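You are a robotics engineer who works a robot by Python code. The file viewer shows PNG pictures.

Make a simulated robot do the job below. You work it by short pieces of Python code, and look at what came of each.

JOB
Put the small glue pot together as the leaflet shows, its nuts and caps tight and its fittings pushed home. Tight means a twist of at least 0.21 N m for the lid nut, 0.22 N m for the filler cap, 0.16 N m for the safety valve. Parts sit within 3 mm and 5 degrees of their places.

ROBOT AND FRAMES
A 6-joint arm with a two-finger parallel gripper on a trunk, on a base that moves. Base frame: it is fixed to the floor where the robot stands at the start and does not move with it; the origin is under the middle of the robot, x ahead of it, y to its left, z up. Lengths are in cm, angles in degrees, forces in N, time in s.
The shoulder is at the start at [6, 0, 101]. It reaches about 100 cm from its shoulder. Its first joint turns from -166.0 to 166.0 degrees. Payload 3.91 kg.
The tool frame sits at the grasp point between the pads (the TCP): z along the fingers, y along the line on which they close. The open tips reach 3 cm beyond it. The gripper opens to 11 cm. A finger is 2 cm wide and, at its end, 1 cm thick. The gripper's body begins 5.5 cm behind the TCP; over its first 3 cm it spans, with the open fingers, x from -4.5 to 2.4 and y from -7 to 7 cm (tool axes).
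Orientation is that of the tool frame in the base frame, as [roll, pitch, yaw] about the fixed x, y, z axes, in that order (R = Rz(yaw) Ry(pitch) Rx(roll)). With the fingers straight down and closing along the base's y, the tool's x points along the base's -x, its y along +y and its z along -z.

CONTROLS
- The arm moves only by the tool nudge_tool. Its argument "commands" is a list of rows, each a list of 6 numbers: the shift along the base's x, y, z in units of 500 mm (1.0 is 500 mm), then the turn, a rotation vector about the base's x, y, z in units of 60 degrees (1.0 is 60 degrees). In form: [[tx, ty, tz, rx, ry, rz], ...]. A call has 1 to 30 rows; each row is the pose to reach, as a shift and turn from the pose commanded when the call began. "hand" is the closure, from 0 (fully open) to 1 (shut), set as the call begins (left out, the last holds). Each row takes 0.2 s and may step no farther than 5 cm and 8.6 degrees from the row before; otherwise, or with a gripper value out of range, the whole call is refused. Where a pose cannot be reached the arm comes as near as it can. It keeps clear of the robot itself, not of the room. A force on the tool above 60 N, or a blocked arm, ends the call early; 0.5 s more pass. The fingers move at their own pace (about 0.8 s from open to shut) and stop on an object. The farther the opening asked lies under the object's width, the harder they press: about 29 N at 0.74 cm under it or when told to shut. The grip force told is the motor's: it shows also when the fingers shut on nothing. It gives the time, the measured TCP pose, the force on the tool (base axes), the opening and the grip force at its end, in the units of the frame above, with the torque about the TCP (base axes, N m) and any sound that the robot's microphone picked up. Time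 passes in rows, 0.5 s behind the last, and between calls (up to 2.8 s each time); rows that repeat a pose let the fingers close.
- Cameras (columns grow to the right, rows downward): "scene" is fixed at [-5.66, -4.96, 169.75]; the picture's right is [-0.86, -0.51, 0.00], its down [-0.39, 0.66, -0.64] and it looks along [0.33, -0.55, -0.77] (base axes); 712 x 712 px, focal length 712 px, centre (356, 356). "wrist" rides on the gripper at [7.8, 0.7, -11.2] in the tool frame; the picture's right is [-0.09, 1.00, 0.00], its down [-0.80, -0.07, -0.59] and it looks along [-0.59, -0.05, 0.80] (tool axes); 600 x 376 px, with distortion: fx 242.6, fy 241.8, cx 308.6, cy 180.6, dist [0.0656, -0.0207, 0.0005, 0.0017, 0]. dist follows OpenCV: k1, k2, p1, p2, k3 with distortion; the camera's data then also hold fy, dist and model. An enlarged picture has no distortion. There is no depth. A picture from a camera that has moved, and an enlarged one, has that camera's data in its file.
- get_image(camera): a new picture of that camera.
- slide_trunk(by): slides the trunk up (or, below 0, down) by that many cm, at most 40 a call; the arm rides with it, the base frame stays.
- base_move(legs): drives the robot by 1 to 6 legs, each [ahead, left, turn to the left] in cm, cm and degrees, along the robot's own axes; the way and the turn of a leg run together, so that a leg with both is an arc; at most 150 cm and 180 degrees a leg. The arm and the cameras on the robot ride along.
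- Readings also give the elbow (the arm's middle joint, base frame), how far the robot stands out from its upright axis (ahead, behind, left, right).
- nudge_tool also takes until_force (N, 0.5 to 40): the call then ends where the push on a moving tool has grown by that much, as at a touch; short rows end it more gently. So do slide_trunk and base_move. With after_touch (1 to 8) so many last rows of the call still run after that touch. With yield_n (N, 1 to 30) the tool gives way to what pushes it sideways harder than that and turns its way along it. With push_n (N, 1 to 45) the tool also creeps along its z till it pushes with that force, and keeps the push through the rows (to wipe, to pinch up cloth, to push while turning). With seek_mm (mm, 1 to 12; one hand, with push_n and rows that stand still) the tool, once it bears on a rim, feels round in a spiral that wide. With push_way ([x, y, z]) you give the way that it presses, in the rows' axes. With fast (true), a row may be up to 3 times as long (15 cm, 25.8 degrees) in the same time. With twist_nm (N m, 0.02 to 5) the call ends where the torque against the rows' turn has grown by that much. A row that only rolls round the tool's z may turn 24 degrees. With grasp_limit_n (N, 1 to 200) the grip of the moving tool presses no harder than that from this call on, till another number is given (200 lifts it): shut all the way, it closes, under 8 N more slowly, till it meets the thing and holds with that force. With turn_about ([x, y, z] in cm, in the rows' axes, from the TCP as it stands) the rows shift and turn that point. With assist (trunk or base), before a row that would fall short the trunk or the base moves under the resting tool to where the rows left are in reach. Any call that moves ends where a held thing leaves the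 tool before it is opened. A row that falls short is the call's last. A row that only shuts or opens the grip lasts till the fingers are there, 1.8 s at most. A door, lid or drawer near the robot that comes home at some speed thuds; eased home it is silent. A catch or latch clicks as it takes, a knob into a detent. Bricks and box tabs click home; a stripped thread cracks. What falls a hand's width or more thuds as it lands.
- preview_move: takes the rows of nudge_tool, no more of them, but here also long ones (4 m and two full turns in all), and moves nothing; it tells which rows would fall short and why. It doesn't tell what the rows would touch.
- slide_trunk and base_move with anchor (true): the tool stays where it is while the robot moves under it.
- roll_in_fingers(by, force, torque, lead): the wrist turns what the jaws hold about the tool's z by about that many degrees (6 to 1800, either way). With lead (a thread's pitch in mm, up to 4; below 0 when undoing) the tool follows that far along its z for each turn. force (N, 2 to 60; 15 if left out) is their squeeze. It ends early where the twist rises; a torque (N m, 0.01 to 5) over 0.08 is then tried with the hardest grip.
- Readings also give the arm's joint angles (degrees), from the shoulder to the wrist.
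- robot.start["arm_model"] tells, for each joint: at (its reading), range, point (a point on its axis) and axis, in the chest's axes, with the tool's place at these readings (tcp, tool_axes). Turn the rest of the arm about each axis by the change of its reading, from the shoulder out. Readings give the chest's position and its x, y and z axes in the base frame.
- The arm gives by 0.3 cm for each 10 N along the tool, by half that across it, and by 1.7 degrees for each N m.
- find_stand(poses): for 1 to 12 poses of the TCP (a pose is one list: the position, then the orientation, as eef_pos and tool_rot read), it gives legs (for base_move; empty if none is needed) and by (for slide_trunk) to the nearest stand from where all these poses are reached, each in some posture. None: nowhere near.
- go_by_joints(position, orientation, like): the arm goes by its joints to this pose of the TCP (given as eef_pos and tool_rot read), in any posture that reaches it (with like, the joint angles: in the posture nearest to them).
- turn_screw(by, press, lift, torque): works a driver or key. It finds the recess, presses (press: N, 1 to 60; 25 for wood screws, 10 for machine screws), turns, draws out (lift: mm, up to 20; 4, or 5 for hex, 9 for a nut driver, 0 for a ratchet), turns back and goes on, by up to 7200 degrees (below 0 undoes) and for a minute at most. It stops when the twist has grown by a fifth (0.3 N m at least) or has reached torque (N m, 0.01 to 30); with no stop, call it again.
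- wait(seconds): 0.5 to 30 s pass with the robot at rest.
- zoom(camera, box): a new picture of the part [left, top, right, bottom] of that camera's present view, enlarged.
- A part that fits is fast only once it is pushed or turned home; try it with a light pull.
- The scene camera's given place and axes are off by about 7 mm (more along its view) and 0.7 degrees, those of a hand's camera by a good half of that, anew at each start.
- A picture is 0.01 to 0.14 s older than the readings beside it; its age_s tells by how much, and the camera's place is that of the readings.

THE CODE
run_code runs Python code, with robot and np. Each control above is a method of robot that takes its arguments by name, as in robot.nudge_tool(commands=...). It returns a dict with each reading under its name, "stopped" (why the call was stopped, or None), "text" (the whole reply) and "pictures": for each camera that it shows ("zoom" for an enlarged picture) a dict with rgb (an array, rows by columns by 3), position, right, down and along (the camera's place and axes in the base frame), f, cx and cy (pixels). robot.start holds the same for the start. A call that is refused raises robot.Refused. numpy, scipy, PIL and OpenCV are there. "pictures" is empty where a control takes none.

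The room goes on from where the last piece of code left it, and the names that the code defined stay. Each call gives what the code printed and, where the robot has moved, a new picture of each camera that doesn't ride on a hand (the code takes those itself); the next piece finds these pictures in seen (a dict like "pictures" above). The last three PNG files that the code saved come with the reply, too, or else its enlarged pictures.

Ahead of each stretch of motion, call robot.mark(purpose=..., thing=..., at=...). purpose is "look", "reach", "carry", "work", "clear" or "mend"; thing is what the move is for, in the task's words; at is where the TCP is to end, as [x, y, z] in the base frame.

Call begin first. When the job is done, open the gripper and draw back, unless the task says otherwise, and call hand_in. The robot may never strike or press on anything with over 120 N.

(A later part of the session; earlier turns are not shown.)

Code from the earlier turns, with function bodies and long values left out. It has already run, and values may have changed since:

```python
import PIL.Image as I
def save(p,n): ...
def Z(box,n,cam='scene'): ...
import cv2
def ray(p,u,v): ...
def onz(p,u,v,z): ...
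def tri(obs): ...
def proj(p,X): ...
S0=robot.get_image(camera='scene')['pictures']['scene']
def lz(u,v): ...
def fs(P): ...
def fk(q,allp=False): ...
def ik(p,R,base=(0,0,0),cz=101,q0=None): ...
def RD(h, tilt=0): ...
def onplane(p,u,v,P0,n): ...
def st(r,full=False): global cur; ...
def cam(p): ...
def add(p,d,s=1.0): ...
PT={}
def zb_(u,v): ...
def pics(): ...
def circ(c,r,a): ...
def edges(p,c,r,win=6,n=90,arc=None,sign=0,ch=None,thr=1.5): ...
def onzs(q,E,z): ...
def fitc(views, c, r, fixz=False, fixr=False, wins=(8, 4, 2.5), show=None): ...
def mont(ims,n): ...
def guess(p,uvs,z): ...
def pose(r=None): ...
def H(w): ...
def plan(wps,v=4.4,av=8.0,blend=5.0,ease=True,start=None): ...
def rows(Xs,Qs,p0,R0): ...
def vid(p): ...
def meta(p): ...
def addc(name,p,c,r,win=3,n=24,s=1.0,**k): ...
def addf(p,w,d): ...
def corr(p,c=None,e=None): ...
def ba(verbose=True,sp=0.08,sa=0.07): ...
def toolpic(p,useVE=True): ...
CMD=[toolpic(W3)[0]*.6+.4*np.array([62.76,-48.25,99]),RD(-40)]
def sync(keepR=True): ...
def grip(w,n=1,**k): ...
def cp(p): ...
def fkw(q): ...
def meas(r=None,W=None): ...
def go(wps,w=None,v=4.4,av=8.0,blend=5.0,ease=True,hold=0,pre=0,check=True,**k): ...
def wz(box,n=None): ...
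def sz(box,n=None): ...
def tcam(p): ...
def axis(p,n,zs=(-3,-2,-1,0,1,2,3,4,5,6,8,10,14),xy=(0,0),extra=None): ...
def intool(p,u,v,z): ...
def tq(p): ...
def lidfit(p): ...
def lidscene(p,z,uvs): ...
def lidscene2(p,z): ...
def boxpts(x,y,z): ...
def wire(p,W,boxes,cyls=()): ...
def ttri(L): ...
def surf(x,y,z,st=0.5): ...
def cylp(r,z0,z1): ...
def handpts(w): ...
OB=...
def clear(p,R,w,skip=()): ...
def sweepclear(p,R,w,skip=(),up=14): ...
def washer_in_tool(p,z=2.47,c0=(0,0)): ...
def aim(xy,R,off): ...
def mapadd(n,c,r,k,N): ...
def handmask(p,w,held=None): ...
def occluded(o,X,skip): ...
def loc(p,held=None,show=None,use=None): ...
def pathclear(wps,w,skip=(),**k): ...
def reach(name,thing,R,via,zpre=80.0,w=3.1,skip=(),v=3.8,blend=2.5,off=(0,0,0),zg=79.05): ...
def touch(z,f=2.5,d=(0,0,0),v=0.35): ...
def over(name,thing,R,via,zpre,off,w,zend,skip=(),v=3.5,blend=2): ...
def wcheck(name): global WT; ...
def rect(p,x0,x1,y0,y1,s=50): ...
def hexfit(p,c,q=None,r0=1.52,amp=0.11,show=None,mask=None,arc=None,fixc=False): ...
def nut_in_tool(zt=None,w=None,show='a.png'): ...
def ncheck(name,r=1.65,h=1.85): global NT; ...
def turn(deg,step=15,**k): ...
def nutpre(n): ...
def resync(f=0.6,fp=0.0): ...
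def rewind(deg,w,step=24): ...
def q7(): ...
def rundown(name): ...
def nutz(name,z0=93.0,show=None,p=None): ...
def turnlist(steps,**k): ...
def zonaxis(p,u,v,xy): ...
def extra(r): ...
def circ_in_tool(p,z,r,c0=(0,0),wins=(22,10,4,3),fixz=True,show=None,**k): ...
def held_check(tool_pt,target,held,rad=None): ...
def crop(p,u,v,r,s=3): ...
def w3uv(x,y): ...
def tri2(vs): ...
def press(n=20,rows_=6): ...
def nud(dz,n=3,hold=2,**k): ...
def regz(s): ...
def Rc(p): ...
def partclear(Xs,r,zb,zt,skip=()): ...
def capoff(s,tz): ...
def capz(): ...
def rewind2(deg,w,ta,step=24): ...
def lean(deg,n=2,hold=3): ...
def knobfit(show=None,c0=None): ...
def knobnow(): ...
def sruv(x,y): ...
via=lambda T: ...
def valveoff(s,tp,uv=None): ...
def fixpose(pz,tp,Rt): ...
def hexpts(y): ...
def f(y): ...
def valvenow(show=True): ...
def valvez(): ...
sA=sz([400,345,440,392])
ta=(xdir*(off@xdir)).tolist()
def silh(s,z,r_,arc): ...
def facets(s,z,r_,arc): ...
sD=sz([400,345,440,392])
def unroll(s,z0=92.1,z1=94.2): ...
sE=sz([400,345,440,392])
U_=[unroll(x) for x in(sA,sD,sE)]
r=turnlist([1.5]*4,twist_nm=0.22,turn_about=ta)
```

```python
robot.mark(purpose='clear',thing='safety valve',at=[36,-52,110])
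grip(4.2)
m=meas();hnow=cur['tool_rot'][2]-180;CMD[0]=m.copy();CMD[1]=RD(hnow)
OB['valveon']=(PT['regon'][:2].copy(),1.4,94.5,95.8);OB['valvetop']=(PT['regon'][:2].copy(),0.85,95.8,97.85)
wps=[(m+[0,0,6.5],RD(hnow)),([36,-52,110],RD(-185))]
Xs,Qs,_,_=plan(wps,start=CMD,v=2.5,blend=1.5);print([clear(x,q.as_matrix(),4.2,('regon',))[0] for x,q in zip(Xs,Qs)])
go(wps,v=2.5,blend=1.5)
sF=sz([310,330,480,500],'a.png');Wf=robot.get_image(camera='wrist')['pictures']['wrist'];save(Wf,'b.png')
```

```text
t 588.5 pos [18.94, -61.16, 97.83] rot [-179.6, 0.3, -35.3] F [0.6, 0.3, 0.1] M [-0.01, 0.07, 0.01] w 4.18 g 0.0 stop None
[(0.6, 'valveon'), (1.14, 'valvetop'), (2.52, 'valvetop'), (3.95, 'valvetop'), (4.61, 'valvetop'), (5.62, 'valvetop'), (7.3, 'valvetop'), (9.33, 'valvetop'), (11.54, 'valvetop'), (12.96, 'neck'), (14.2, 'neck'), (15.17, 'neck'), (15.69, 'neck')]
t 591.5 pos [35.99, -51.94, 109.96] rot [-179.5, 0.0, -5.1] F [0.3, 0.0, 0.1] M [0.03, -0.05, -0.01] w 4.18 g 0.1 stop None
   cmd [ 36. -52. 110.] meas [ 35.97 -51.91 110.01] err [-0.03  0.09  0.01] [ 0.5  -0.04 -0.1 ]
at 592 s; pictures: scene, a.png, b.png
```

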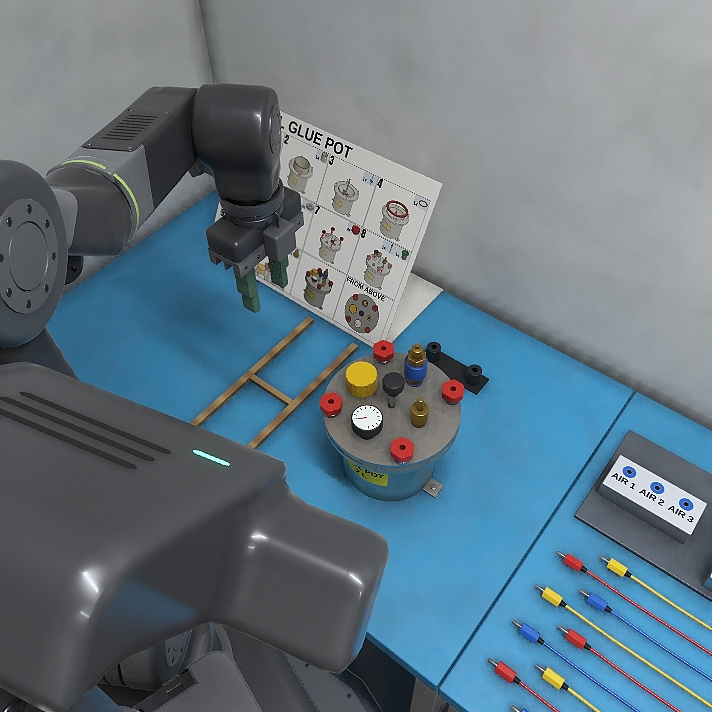

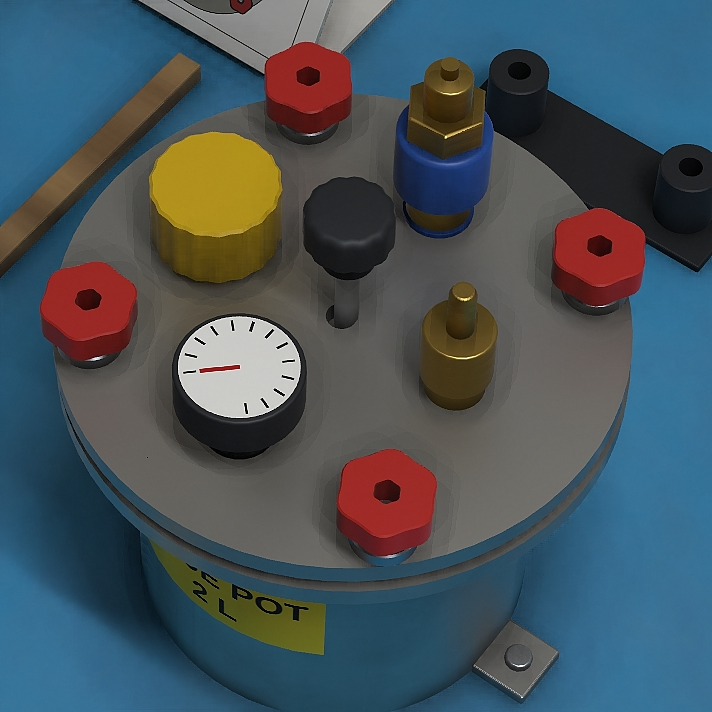

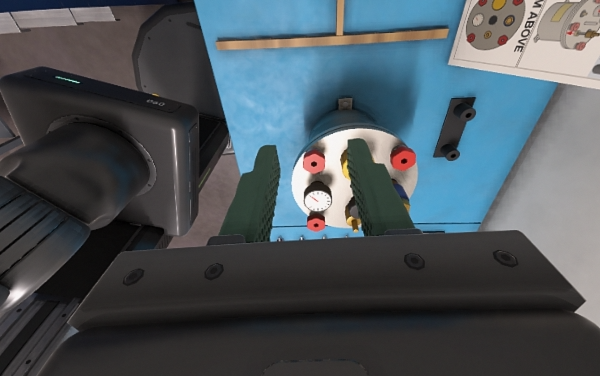

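```python
s=sz([372,368,416,412],'a.png')
x=fitc([(s,dict(sign=0,arc=(-160,30)))],[19.8,-55.85,95.75],1.4,fixz=True,wins=(25,10,6),show='b.png');print('knob top offset',x[:2]-[19.93,-55.78])
pz=wz([325,165,415,235],'c.png')
```

```text
circle [19.842, -55.836, 95.75, 1.452] n [90] med 2.0
knob top offset [-0.09 -0.06]
at 592 s; pictures: a.png, b.png, c.png
```

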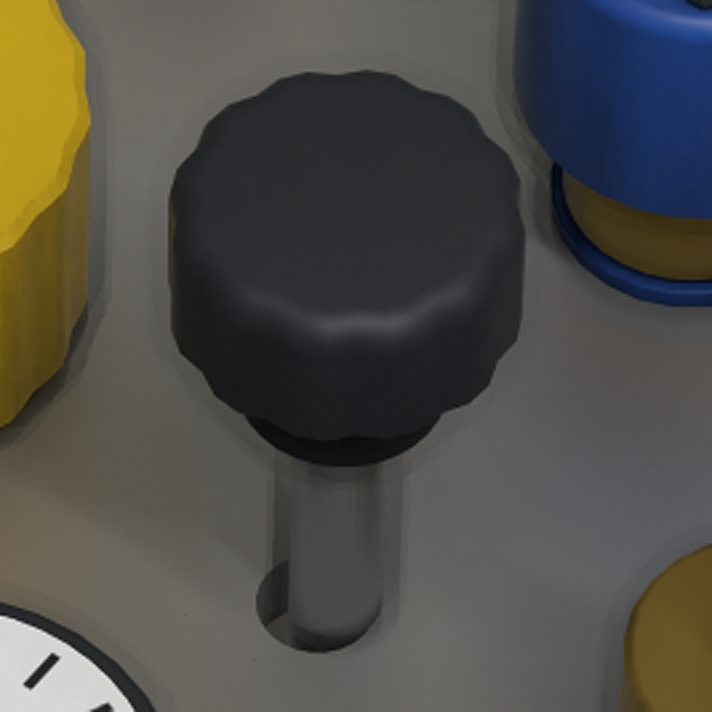

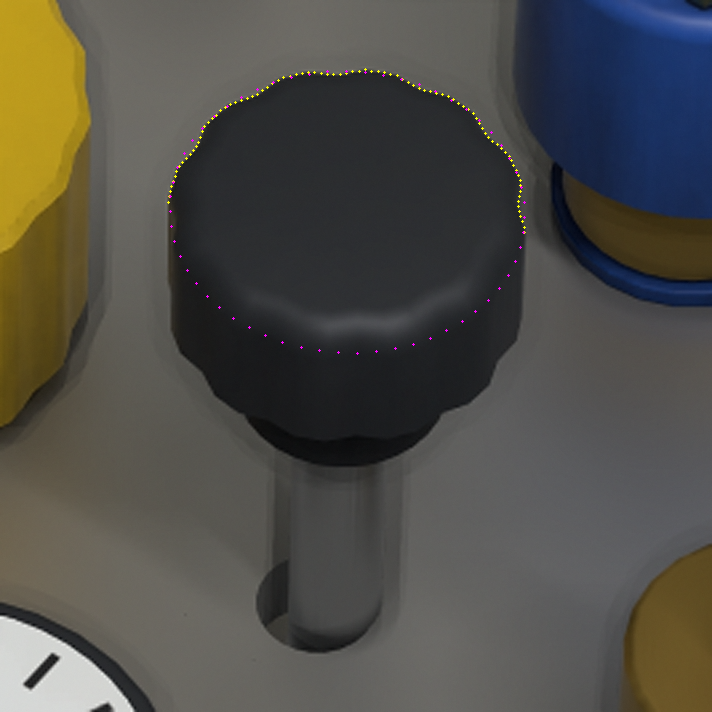

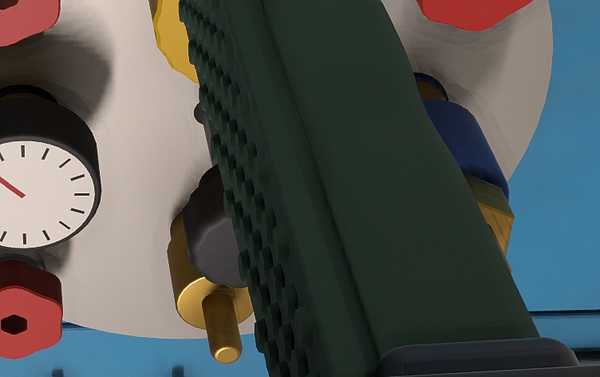

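```python
S9_=robot.get_image(camera='scene')['pictures']['scene'];mont([S0,S9_],'a.png')
s=sz([345,395,440,470],'b.png')
x=fitc([(s,dict(sign=-1))],[20.65,-50.34,93.64],1.9,fixz=True,wins=(10,4,3));print('gauge',zonaxis(s,*proj(corr(s),x[:3])[0],[20.65,-50.34]))
x=fitc([(s,dict(sign=0))],[15.47,-55.2,95.45],0.33,fixz=True,wins=(8,4,3));print('dip',zonaxis(s,*proj(corr(s),x[:3])[0],[15.47,-55.2]))
s=capz()
s=sz([381,320,451,390]);x=fitc([(s,dict(sign=0))],[19.23,-61.25,97.8],0.295,fixz=True,fixr=True,wins=(8,5,3));print('valve',zonaxis(s,*proj(corr(s),x[:3])[0],[19.234,-61.25]))
```

```text
circle [20.649, -50.336, 93.64, 1.898] n [90] med 0.09
gauge (np.float64(93.629), array([0., 0.]))
circle [15.46, -55.163, 95.45, 0.354] n [90] med 0.29
dip (np.float64(95.393), array([0.01, 0.  ]))
circle [25.08, -56.45, 108.26, 2.15] n [0] med 0.0
circle [25.08, -56.45, 105.86, 2.15] n [0] med 0.0
top (np.float64(108.241), array([-0., -0.])) bottom (np.float64(105.84), array([-0., -0.]))
circle [19.234, -61.247, 97.8, 0.297] n [90] med 0.15
valve (np.float64(97.794), array([0., 0.]))
at 592 s; pictures: a.png, b.png, c.png
```

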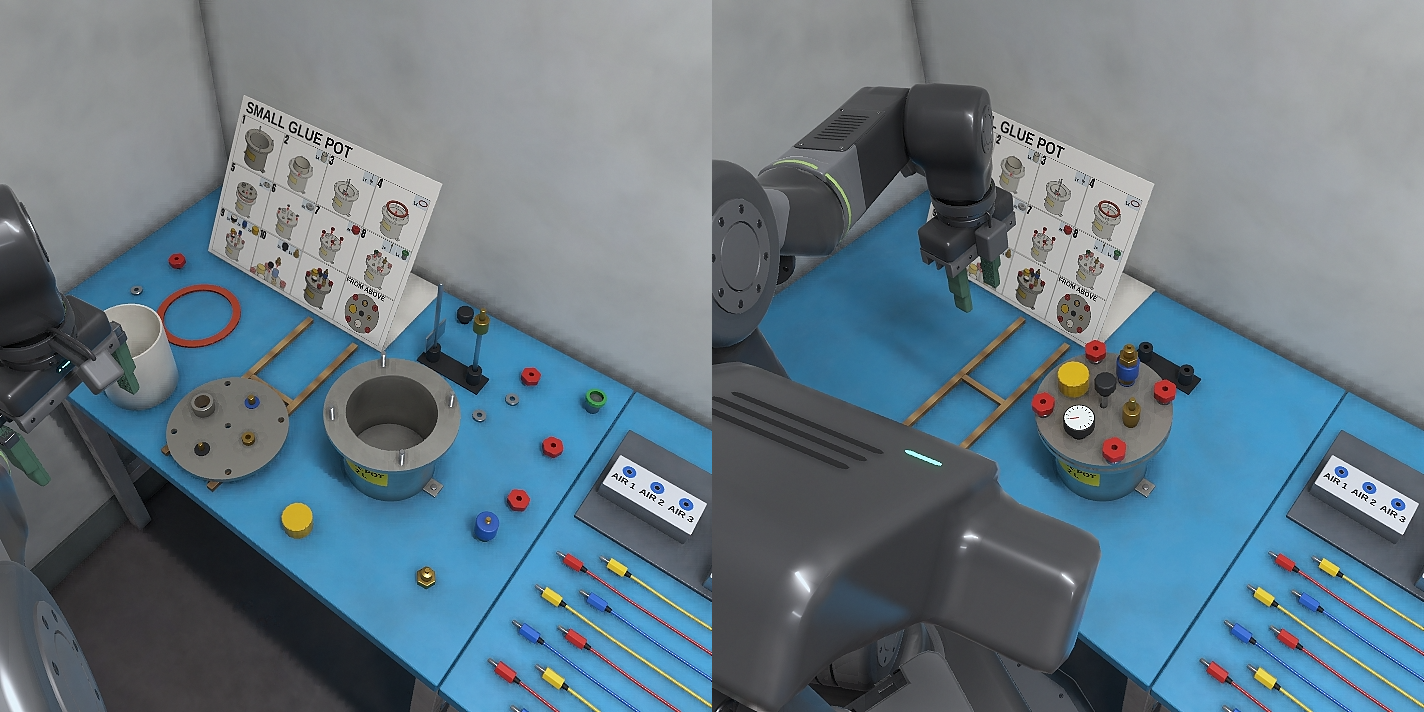

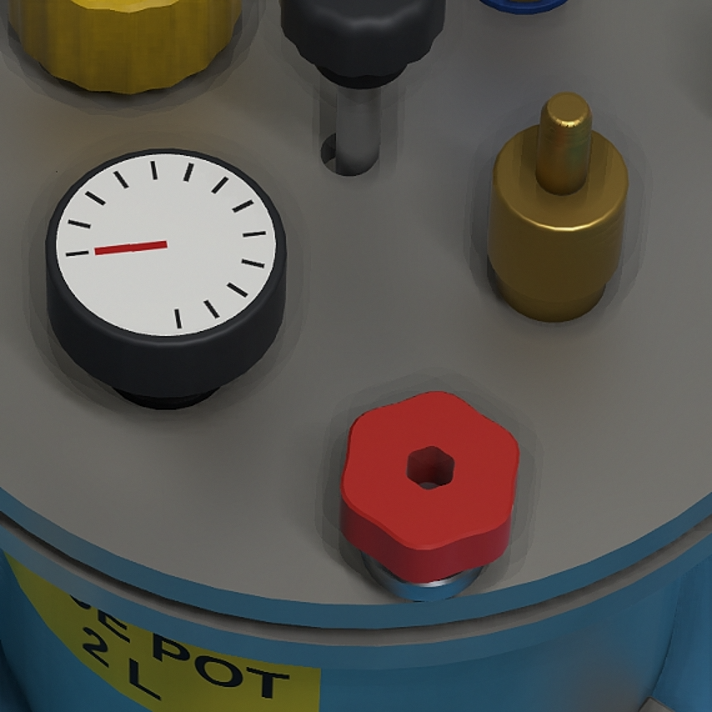

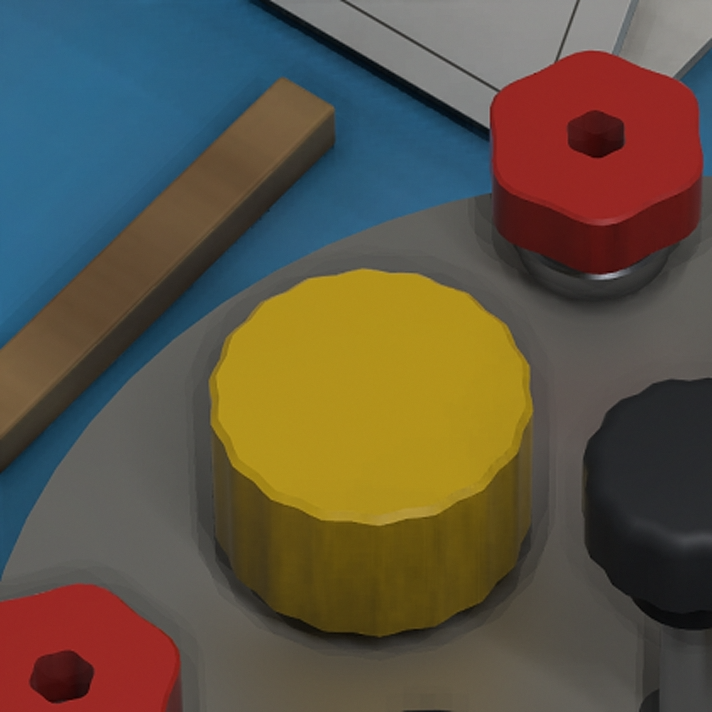

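Request:
hand_in()

```text
Handed in.
```

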